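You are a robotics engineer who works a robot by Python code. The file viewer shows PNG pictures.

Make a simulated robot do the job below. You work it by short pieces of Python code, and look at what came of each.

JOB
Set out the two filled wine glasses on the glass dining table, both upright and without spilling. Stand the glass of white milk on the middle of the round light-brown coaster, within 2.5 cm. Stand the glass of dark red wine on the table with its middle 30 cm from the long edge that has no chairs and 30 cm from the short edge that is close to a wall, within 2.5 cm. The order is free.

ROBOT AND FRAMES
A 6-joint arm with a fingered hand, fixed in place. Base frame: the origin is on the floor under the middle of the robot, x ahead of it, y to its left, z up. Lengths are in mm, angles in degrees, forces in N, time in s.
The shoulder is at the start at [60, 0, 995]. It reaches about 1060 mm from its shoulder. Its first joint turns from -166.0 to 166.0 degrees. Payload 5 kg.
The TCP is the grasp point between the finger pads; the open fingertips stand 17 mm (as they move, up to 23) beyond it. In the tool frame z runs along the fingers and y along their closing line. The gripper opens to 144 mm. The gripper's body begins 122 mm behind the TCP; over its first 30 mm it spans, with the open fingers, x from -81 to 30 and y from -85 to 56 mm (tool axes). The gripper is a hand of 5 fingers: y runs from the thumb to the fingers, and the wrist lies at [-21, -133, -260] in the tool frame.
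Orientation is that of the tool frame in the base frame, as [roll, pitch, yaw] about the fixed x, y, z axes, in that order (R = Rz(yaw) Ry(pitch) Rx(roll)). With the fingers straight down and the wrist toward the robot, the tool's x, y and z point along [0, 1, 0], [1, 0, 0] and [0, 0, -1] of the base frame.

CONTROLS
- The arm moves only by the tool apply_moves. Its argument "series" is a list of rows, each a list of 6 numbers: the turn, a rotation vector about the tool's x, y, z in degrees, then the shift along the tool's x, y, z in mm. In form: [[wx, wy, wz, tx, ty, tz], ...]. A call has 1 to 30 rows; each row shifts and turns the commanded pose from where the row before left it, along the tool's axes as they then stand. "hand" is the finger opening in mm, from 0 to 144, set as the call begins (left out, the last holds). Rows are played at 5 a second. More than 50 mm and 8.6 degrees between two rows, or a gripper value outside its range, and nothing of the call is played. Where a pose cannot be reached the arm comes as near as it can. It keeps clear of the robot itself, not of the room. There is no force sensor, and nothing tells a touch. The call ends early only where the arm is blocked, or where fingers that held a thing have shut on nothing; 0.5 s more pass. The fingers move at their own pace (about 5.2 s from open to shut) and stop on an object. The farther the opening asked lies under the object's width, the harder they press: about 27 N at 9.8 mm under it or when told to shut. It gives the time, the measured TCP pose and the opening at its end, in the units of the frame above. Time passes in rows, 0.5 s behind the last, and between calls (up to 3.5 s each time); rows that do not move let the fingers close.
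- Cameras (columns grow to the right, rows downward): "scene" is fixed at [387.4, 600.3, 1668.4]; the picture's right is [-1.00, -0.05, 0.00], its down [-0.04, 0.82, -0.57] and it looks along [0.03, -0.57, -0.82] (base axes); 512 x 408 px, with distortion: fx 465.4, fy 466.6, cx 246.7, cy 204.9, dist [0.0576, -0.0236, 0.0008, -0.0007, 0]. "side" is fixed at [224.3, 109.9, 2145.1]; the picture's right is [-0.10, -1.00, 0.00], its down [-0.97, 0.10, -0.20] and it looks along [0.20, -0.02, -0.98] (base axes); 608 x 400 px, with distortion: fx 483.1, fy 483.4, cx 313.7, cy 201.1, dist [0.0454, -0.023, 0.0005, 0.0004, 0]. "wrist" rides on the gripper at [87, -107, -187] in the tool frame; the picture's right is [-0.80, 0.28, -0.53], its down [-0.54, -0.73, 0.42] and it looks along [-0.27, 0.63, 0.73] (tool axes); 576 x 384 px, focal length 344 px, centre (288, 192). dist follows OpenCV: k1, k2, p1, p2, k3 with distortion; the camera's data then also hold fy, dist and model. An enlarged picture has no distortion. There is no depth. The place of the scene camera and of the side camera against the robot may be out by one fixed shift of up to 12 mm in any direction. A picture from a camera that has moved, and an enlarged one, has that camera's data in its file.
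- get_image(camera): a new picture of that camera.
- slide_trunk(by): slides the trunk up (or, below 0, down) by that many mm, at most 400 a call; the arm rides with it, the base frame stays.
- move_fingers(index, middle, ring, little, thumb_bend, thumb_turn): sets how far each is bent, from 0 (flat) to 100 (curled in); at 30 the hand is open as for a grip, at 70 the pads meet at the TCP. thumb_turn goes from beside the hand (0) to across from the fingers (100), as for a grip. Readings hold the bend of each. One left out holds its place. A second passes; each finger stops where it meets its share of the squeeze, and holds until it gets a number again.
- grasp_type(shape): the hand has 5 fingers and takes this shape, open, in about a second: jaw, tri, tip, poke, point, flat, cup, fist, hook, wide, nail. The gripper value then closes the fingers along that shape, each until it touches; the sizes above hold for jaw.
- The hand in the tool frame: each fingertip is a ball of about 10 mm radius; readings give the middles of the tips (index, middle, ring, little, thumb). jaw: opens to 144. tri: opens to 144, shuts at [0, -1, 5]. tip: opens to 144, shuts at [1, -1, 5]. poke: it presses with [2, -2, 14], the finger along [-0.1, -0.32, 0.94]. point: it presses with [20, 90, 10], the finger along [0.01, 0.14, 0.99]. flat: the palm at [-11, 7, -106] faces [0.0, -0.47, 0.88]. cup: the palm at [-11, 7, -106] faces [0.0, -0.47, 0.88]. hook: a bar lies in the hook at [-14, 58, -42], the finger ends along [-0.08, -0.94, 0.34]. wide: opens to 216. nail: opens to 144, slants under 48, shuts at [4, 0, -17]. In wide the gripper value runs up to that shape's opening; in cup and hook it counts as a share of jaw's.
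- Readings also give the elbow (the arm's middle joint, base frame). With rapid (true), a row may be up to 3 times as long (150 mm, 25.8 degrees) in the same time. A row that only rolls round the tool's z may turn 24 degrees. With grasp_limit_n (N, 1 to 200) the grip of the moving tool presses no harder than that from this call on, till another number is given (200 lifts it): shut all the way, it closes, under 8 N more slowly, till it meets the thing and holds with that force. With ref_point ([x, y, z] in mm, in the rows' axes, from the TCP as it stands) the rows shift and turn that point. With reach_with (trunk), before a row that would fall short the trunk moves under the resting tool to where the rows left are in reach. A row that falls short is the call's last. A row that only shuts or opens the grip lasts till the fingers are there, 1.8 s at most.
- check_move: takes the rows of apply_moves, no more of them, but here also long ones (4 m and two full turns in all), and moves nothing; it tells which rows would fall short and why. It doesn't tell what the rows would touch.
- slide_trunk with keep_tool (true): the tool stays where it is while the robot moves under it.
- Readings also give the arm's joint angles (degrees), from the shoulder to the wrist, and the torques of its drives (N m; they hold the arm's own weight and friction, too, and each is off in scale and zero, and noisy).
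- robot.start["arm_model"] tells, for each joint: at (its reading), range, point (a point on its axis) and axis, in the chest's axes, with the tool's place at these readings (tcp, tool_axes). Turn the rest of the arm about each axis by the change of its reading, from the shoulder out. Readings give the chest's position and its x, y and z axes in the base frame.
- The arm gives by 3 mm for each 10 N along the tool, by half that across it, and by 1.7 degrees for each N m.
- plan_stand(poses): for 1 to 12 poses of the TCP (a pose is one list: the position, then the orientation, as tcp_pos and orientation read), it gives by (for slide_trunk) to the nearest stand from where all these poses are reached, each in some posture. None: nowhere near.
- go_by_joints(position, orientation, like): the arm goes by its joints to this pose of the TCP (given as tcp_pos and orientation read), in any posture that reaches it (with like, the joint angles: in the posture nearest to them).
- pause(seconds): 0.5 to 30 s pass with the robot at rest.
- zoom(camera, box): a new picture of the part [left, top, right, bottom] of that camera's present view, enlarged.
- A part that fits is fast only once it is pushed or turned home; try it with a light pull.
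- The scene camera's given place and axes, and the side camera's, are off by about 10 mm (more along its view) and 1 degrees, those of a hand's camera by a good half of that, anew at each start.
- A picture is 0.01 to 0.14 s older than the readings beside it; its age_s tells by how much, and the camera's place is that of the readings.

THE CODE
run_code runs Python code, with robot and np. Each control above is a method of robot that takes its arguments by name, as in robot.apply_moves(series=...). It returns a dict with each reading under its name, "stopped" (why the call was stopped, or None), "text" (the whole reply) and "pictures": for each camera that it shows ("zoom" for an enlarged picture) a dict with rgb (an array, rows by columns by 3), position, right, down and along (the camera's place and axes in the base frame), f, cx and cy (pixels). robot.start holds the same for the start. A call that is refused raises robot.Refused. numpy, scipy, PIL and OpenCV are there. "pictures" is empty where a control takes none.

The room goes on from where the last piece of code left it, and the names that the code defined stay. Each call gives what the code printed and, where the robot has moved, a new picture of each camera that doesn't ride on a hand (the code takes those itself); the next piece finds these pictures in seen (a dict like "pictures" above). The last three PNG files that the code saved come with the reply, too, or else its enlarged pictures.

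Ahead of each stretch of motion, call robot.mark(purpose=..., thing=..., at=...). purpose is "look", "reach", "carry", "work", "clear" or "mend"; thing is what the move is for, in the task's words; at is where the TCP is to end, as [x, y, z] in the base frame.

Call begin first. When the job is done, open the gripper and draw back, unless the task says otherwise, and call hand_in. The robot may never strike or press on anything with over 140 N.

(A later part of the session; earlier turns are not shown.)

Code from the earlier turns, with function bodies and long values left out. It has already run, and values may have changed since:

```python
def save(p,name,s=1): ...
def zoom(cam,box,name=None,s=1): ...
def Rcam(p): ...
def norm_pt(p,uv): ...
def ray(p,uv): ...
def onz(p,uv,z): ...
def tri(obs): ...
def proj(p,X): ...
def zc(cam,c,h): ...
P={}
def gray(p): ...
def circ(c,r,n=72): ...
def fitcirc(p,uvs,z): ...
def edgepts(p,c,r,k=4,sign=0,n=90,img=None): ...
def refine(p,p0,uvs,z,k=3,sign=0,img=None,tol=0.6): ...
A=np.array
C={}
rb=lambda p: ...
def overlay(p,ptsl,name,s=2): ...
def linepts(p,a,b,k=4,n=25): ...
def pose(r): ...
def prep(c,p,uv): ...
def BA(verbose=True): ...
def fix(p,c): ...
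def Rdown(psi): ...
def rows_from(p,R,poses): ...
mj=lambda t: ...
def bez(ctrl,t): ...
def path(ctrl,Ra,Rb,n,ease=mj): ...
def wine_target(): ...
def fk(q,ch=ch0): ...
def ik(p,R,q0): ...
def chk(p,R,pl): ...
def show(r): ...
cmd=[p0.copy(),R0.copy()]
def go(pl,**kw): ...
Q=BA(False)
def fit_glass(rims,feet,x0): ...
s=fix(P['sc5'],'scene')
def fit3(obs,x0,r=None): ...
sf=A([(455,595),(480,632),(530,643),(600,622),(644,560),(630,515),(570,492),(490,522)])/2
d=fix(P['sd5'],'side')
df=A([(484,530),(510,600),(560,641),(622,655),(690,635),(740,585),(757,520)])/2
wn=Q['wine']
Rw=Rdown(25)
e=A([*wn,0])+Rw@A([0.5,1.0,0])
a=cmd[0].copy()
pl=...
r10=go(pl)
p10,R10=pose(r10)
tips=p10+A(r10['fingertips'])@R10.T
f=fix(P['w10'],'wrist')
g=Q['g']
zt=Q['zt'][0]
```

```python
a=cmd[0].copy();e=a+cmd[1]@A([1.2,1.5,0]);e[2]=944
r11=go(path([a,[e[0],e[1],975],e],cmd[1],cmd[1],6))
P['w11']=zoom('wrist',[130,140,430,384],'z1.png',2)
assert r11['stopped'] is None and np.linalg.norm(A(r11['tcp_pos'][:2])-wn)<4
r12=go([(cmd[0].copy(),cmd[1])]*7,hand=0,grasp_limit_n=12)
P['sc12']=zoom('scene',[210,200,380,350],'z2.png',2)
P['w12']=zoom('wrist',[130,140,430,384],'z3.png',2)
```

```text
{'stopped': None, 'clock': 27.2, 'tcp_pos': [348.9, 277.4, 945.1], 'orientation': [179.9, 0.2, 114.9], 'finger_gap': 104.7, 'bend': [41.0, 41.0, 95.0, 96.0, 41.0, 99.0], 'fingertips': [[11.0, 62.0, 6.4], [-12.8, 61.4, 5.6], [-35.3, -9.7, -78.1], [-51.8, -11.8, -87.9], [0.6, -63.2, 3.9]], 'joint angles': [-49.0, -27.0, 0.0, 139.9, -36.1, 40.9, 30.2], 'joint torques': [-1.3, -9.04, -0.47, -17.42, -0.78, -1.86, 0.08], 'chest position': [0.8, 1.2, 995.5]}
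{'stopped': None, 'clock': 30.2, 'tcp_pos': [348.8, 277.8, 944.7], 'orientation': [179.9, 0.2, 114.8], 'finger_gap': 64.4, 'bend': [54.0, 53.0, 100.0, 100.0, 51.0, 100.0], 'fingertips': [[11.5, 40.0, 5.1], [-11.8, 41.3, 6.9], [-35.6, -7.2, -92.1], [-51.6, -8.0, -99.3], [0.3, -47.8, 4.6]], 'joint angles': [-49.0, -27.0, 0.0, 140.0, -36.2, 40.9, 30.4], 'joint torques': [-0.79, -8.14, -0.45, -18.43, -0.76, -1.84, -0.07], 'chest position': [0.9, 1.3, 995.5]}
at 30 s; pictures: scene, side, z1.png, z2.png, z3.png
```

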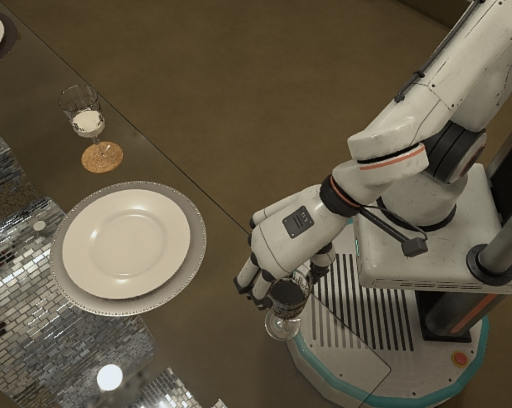

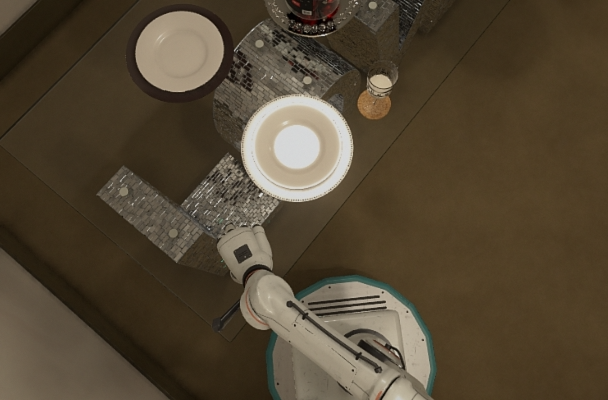

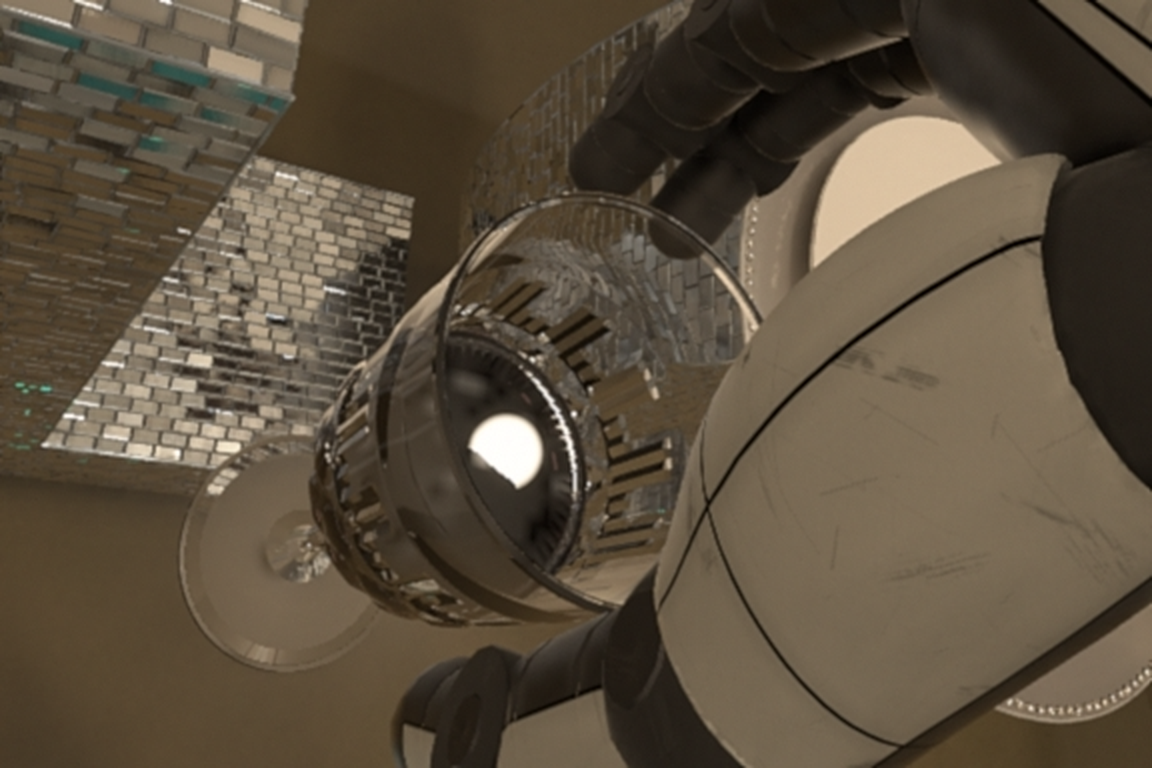

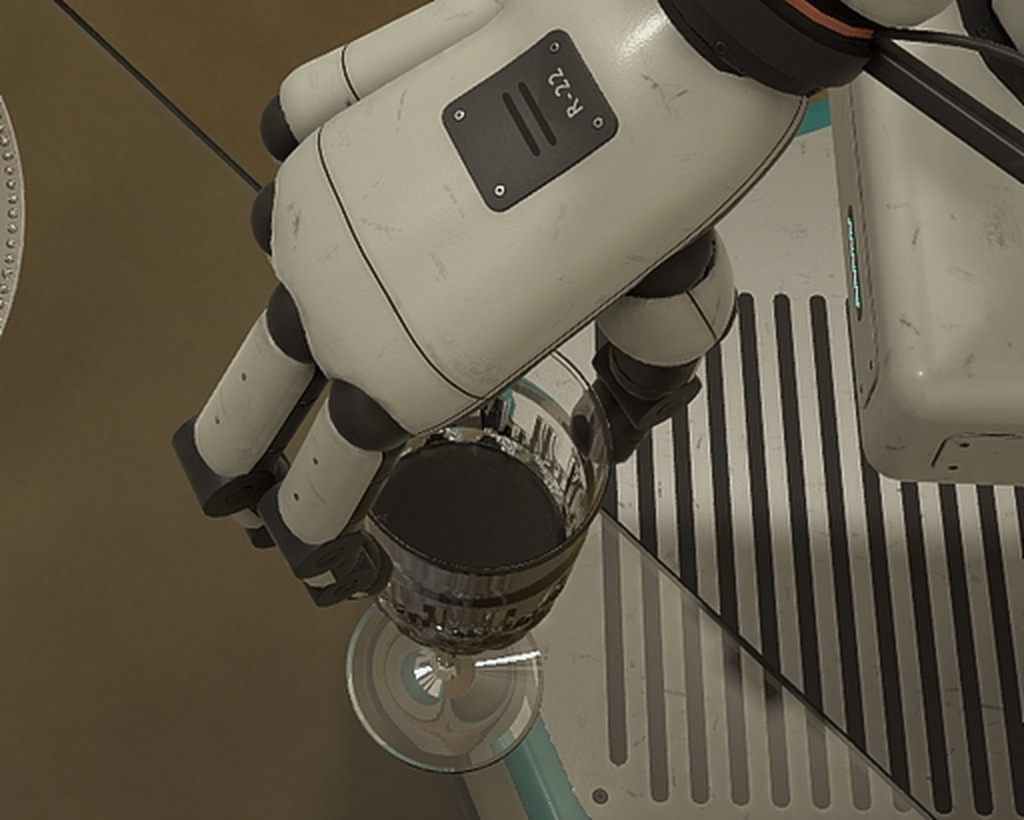

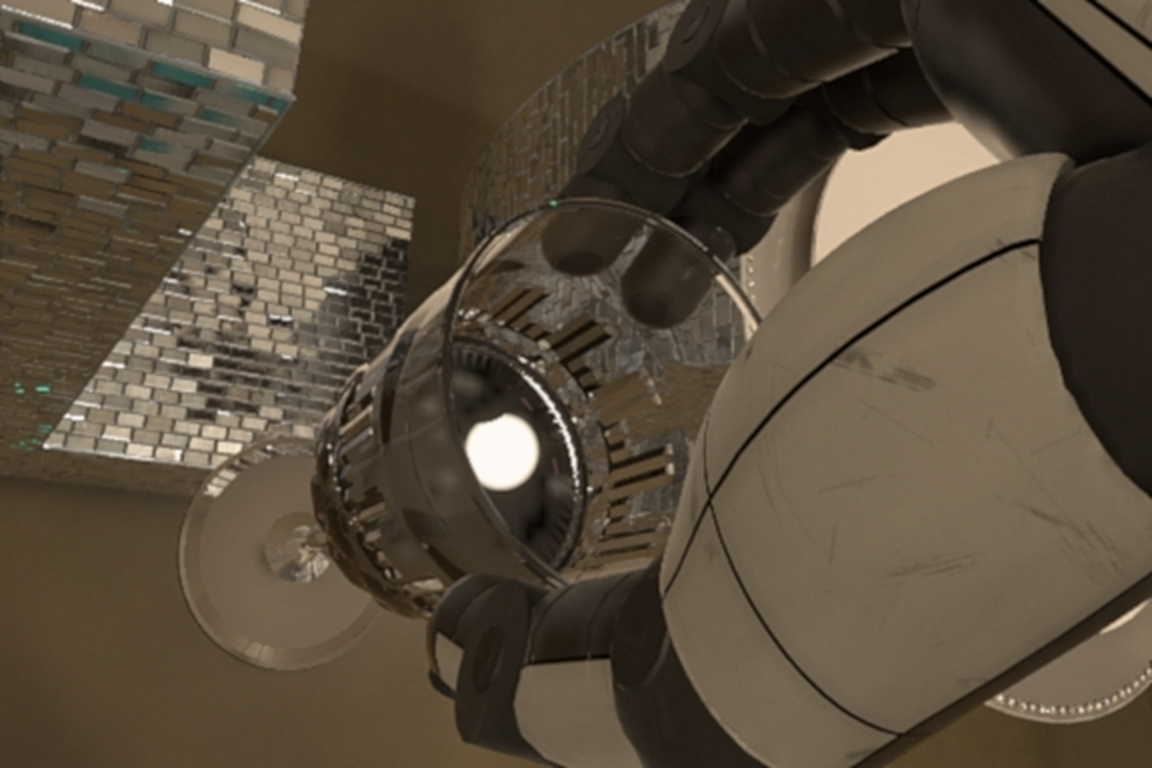

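```python
T=wine_target();a=cmd[0].copy();e=a+A([*(T-wn),0])
robot.mark(purpose='carry',thing='glass of dark red wine',at=[float(e[0]),float(e[1]),944])
pl=path([a,a+[0,0,55],(a+e)/2+[0,0,50],e+[0,0,50],e+[0,0,11]],cmd[1],cmd[1],20)
r13=go(pl)
P['sc13']=zoom('scene',[70,258,260,408],'z1.png',2)
P['w13']=zoom('wrist',[130,140,430,384],'z2.png',2)
```

```text
{'stopped': None, 'clock': 35.3, 'tcp_pos': [565.7, 355.3, 955.4], 'orientation': [179.8, 0.0, 115.0], 'finger_gap': 64.2, 'bend': [54.0, 53.0, 100.0, 100.0, 52.0, 100.0], 'fingertips': [[13.3, 39.5, 5.5], [-13.0, 40.3, 5.7], [-35.1, -6.0, -93.1], [-51.6, -8.0, -99.3], [-0.2, -47.0, 4.0]], 'joint angles': [-35.2, 8.0, 0.0, 105.0, -21.2, 35.8, 9.4], 'joint torques': [-1.54, -23.69, -0.49, -18.71, -0.28, -2.27, 0.06], 'chest position': [0.5, 0.7, 995.1]}
at 35 s; pictures: scene, side, z1.png, z2.png
```

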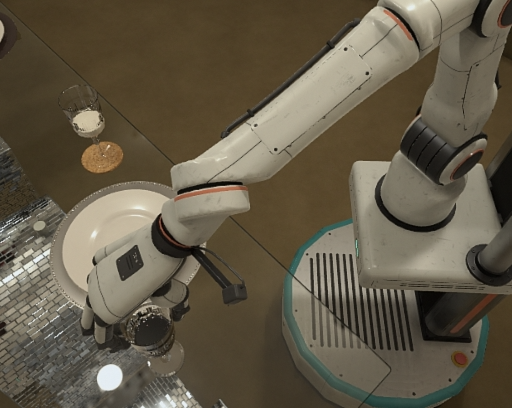

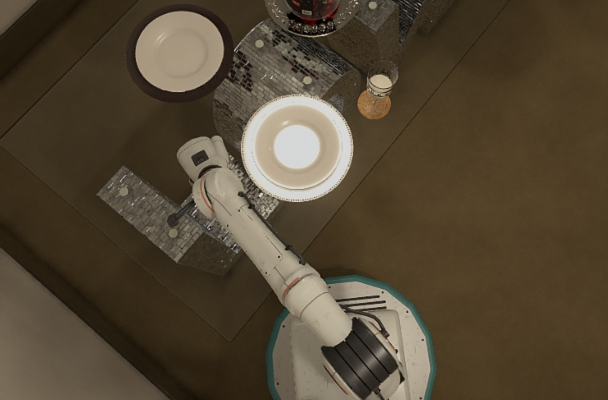

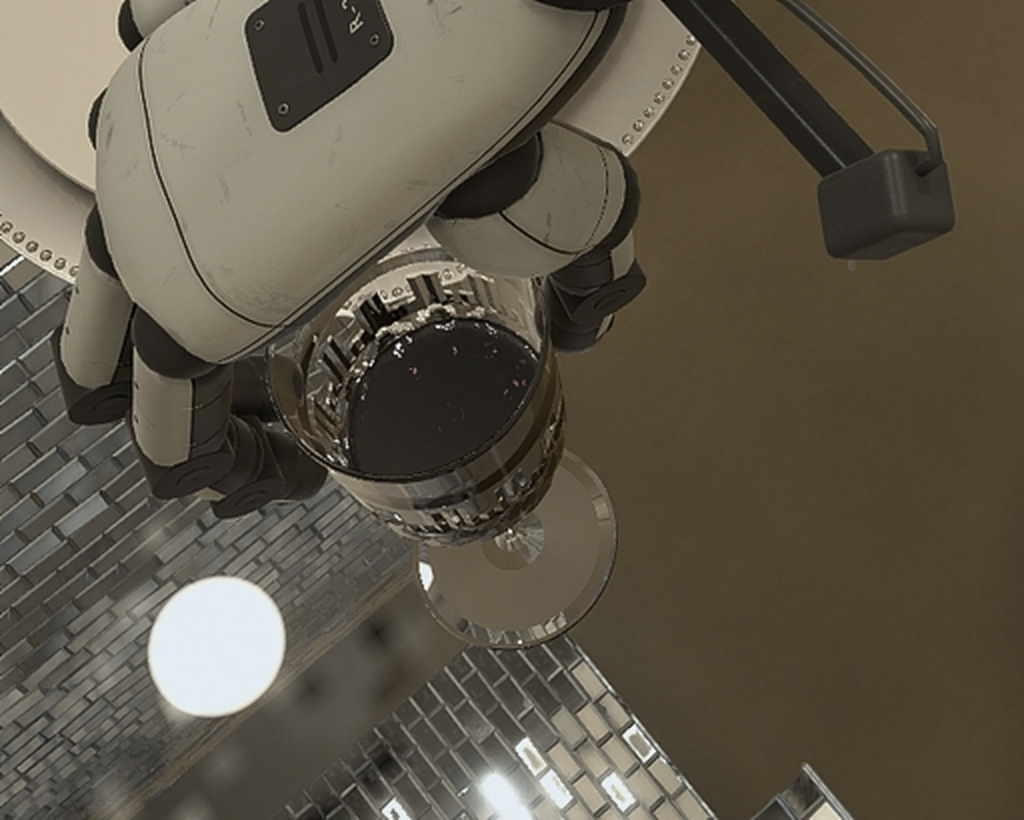

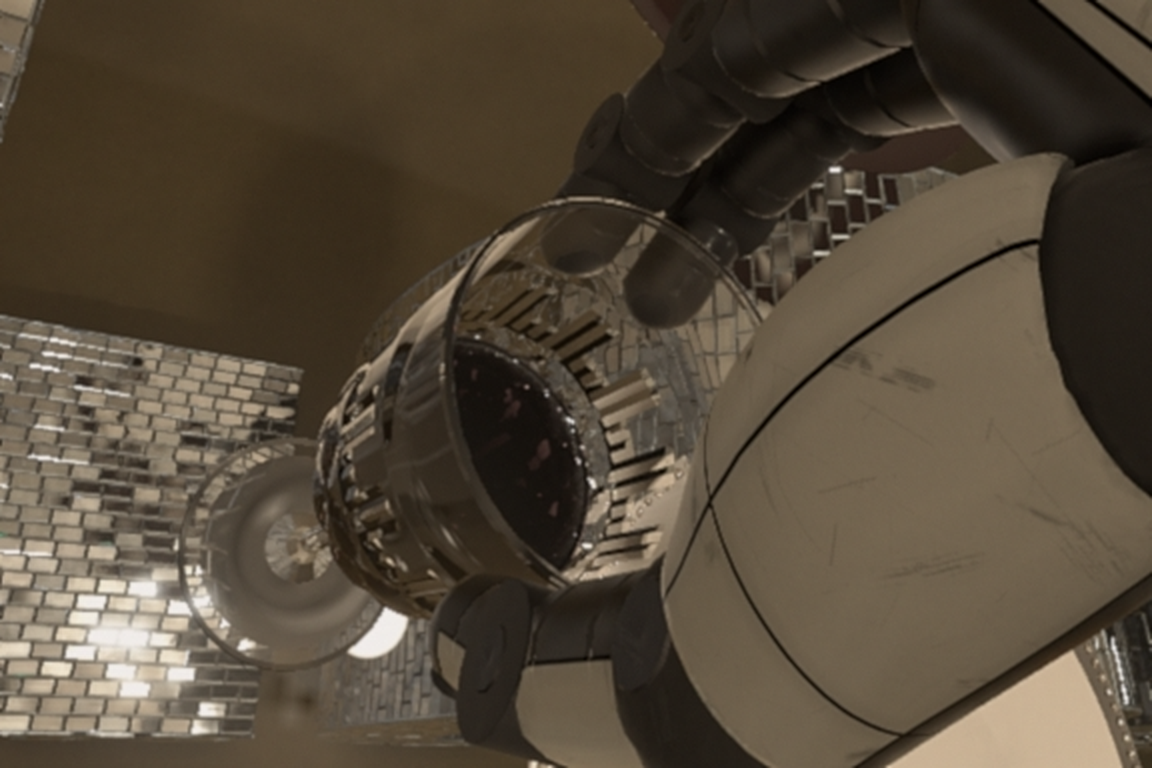

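```python
def tab(xy):
    an=np.radians(Q['corner'][2]);u=A([np.cos(an),np.sin(an)]);w=A([-u[1],u[0]]);d=A(xy[:2])-Q['corner'][:2];return A([d@u,d@w])+1
s=fix(P['sc13'],'scene');sf=A([(415,565),(440,622),(505,649),(575,622),(618,535),(600,477),(570,452)])/2
q,_=fitcirc(s,sf,782);print(q,tab(q))
dxy=T-q[:2];assert np.linalg.norm(dxy)<10
a=cmd[0].copy()
r14=go(path([a,a+[*dxy,-4],a+[*dxy,-11.7]],cmd[1],cmd[1],6))
P['w14']=zoom('wrist',[130,140,430,384],'z1.png',2)
robot.mark(purpose='clear',thing='glass of dark red wine',at=[540,230,1090])
r15=go([(cmd[0].copy(),cmd[1])],hand=106)
P['sc15']=zoom('scene',[70,258,260,408],'z2.png',2)
P['w15']=zoom('wrist',[130,140,430,384],'z3.png',2)
```

```text
[563.27 354.39  35.34] [298.26 299.26]
{'stopped': None, 'clock': 36.6, 'tcp_pos': [568.0, 355.9, 943.7], 'orientation': [179.8, 0.0, 115.0], 'finger_gap': 64.2, 'bend': [54.0, 53.0, 100.0, 100.0, 52.0, 100.0], 'fingertips': [[13.3, 39.5, 5.5], [-13.0, 40.3, 5.7], [-35.1, -6.0, -93.1], [-51.6, -8.0, -99.3], [-0.2, -47.0, 4.0]], 'joint angles': [-35.1, 8.8, 0.0, 105.5, -21.0, 34.2, 10.1], 'joint torques': [-1.4, -22.05, -0.61, -16.83, -0.3, -1.91, 0.05], 'chest position': [0.5, 0.7, 995.2]}
{'stopped': None, 'clock': 38.3, 'tcp_pos': [567.0, 354.5, 944.2], 'orientation': [179.9, 0.0, 115.0], 'finger_gap': 106.9, 'bend': [41.0, 40.0, 95.0, 97.0, 40.0, 99.0], 'fingertips': [[12.9, 63.6, 5.2], [-12.7, 63.3, 6.3], [-35.5, -10.1, -79.3], [-50.9, -10.8, -90.0], [-0.1, -64.9, 4.6]], 'joint angles': [-35.1, 8.8, 0.0, 105.6, -21.1, 34.2, 10.2], 'joint torques': [-1.01, -23.96, -0.51, -17.79, -0.14, -2.03, 0.01], 'chest position': [0.6, 0.7, 995.1]}
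at 38 s; pictures: scene, side, z1.png, z2.png, z3.png
```

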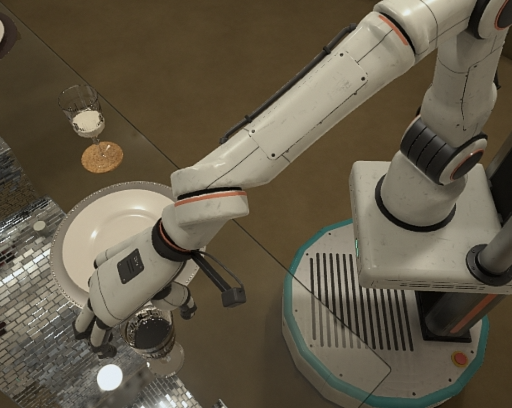

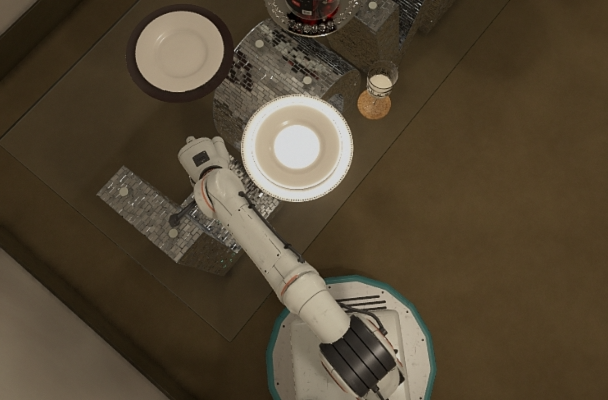

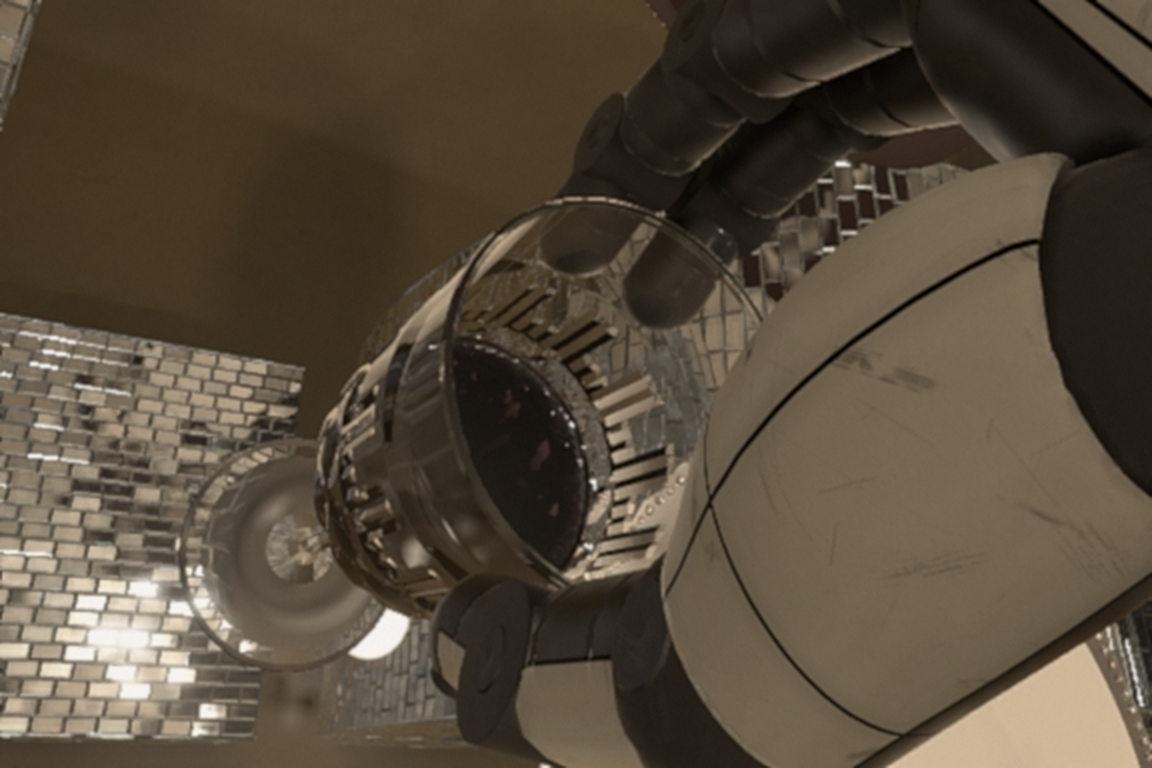

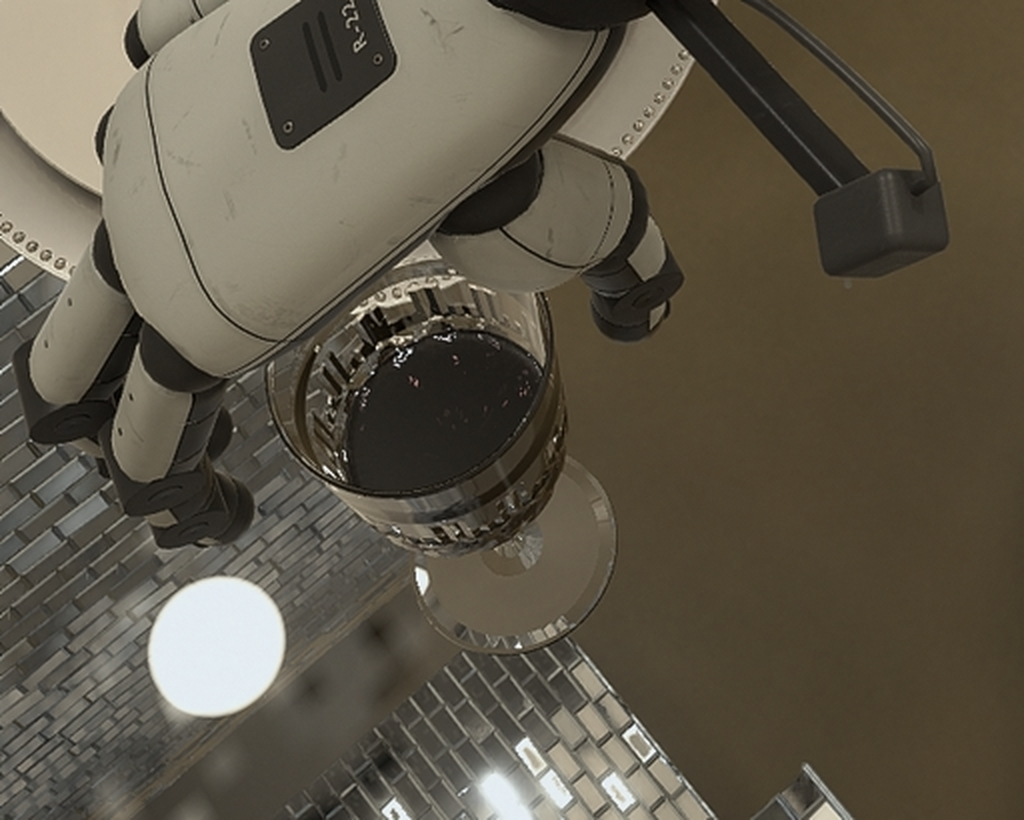

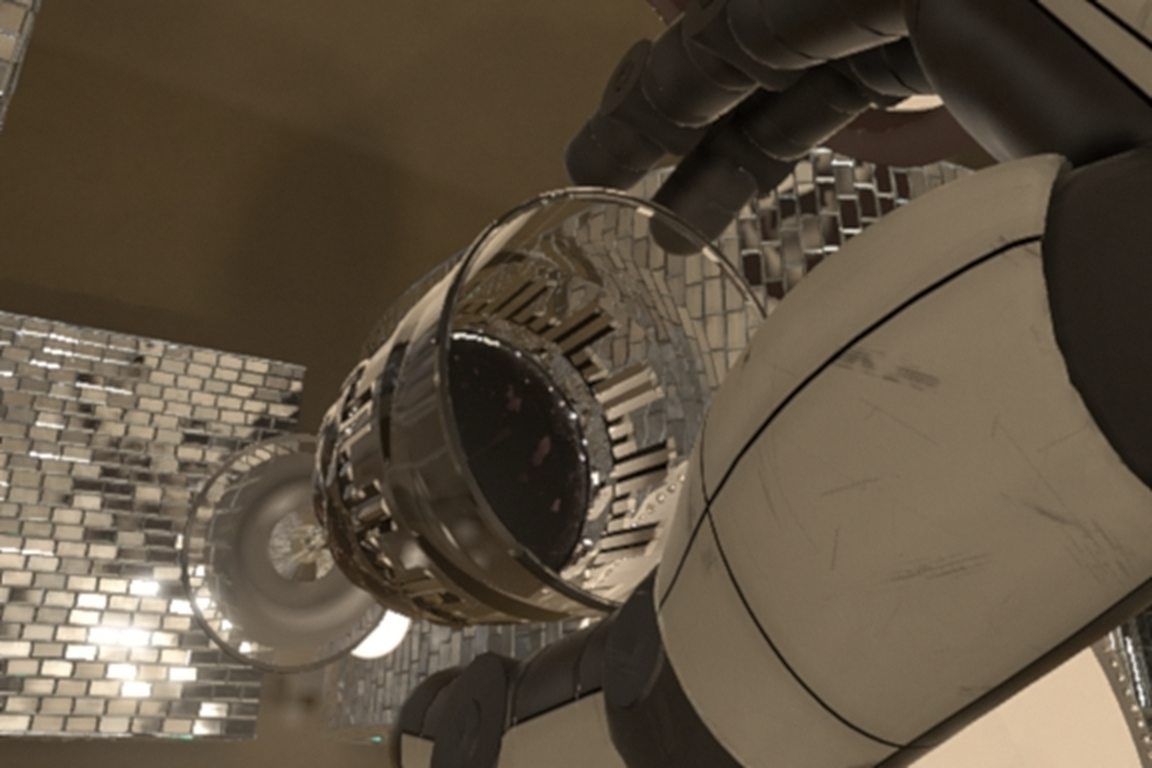

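```python
a=cmd[0].copy()
robot.mark(purpose='clear',thing='glass of dark red wine',at=[510,120,1085])
pl=path([a,a+[0,0,80],a+[0,0,130],a+[0,0,150],[510,120,1085]],cmd[1],Rdown(15),14)
r16=go(pl,hand=144)
P['fsc']=zoom('scene',[95,280,225,385],'z1.png',2)
P['fsd']=zoom('side',[160,150,270,222],'z2.png',2)
P['fsm']=zoom('side',[325,55,425,125],'z3.png',2)
for c,p in (('scene',P['fsc']),('side',P['fsd'])):
    f=fix(p,c);z=zt+g[0];e_=refine(f,f,proj(f,circ([*T,z],41,8)),z,6,1);q,_=fitcirc(f,e_,z);print(c,'wine rim from short, long edge',tab(q))
```

```text
{'stopped': None, 'clock': 42.0, 'tcp_pos': [509.7, 118.8, 1085.6], 'orientation': [-179.8, -0.2, 105.3], 'finger_gap': 136.5, 'bend': [30.0, 30.0, 95.0, 96.0, 33.0, 98.0], 'fingertips': [[12.5, 80.0, 5.3], [-12.9, 81.7, 5.1], [-35.1, -10.0, -78.2], [-52.3, -11.2, -88.3], [0.4, -82.9, 3.2]], 'joint angles': [-10.6, -19.2, 0.0, 114.0, -11.2, 56.6, -21.3], 'joint torques': [-1.27, -11.42, -1.21, -18.34, 0.59, -1.98, -0.01], 'chest position': [-0.1, 0.6, 994.5]}
[566.51 353.6   41.28] 90 90 0.16
scene wine rim from short, long edge [301.12 300.99]
[566.36 354.14  41.12] 84 84 0.14
side wine rim from short, long edge [300.62 301.27]
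at 43 s; pictures: scene, side, z1.png, z2.png, z3.png
```

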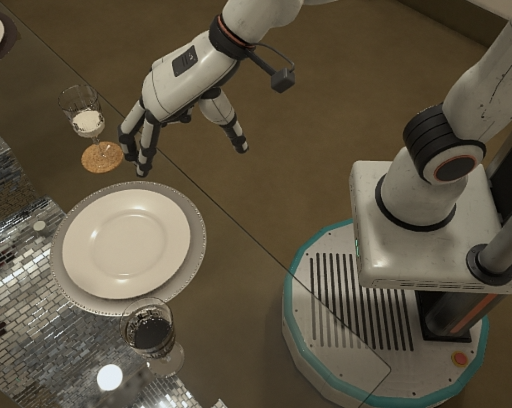

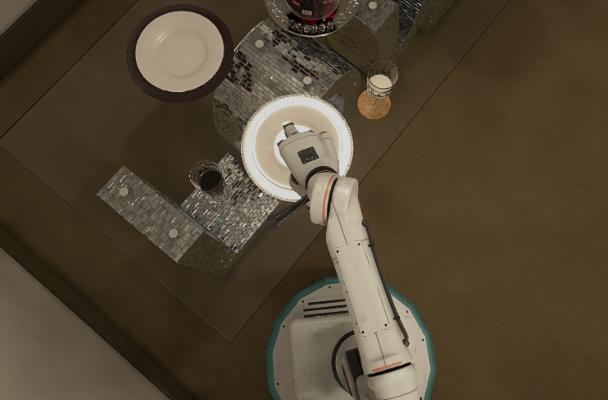

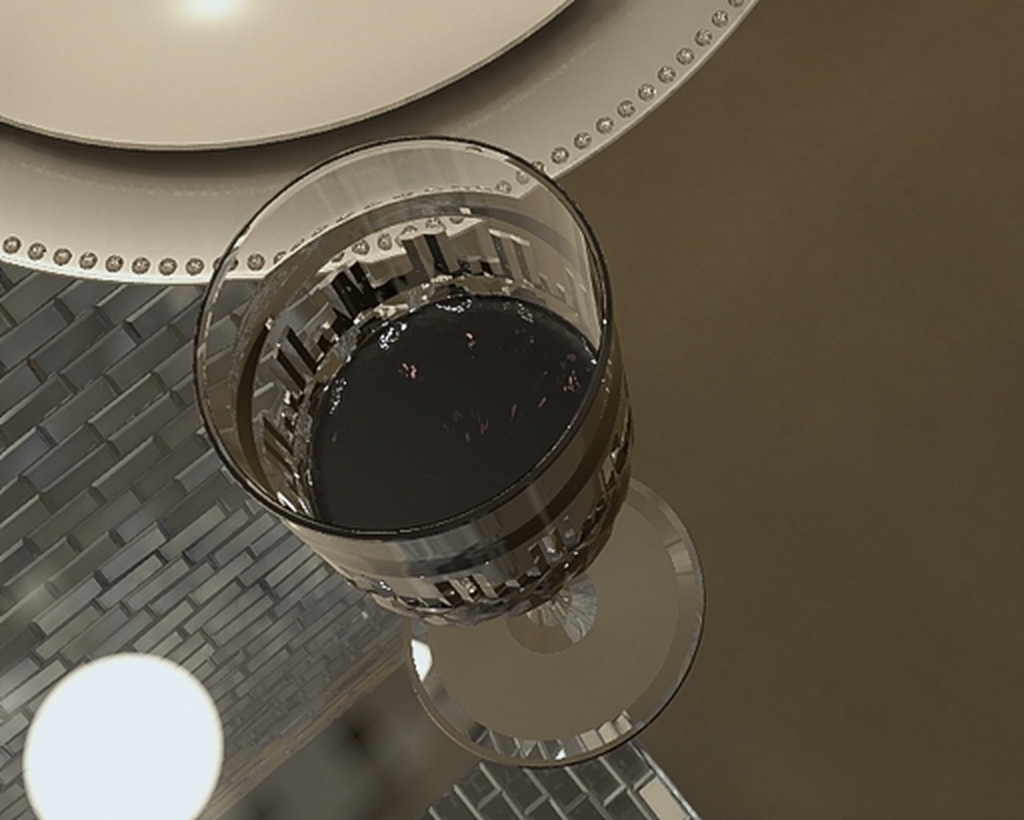

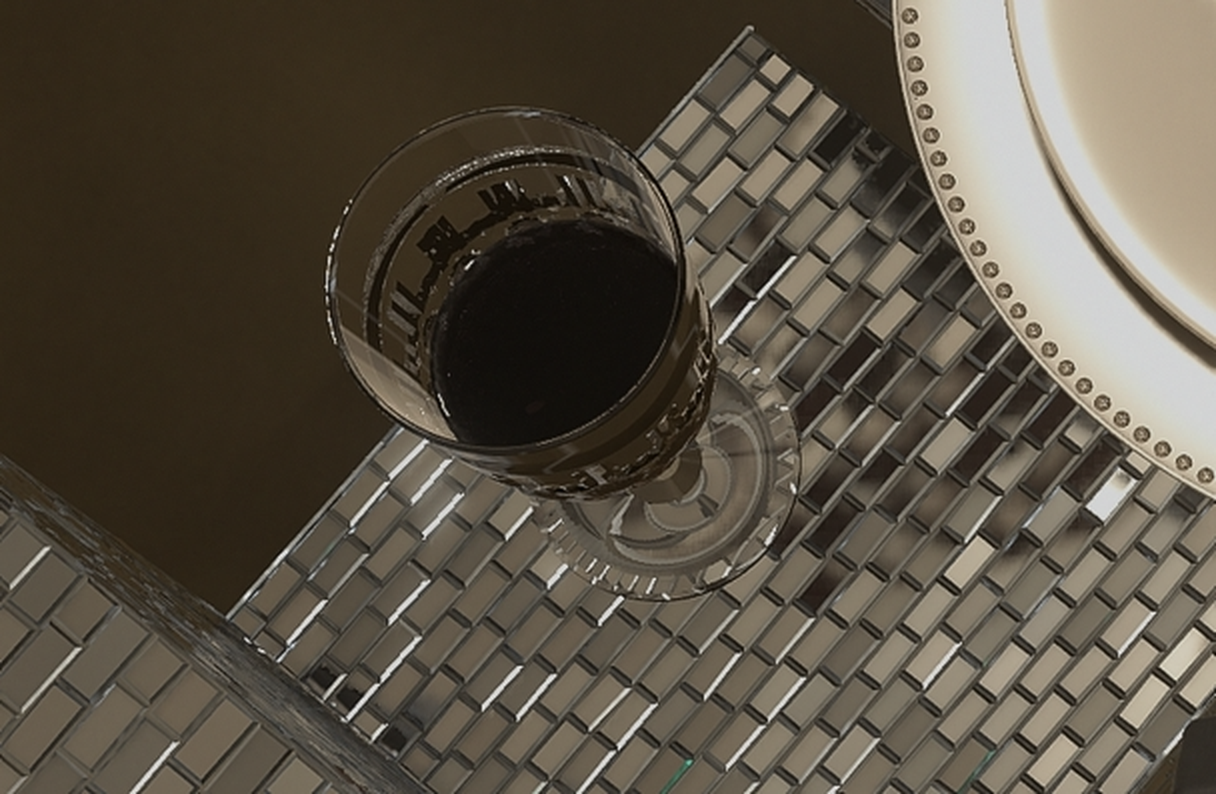

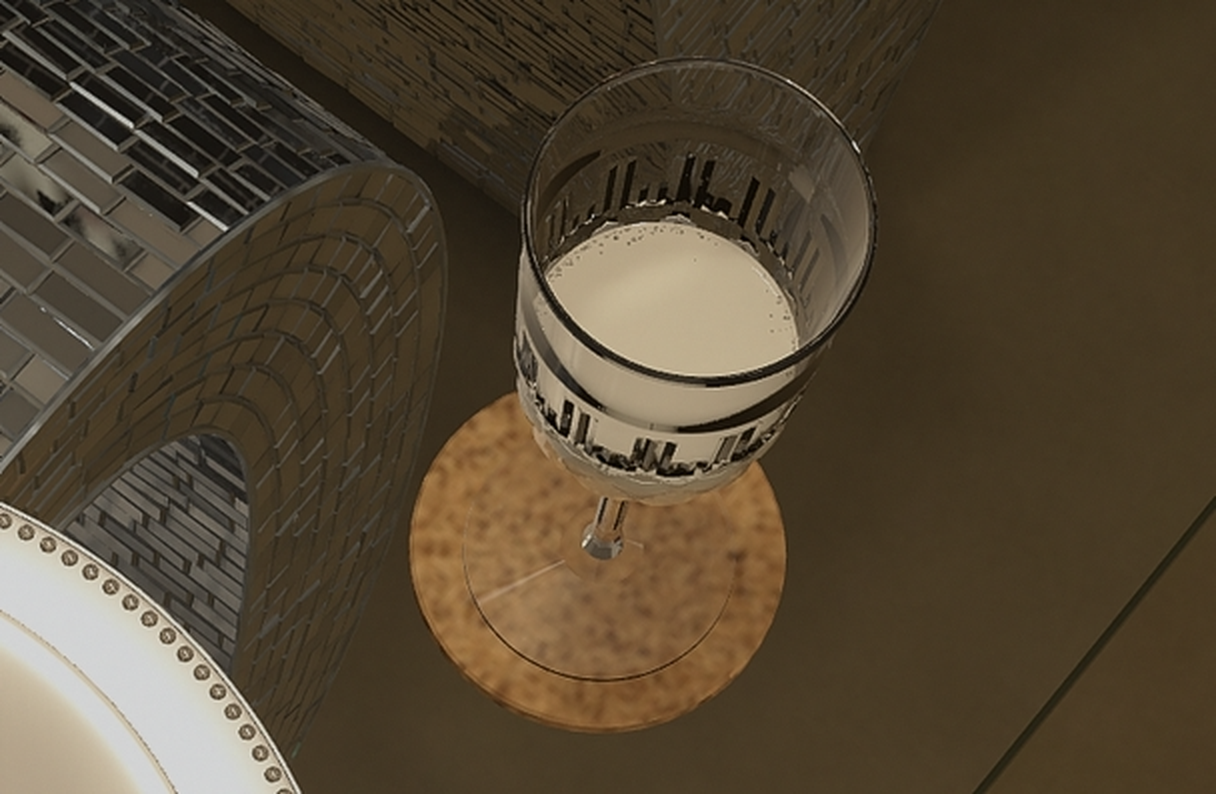

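Request:
hand_in()

```text
Handed in.
```

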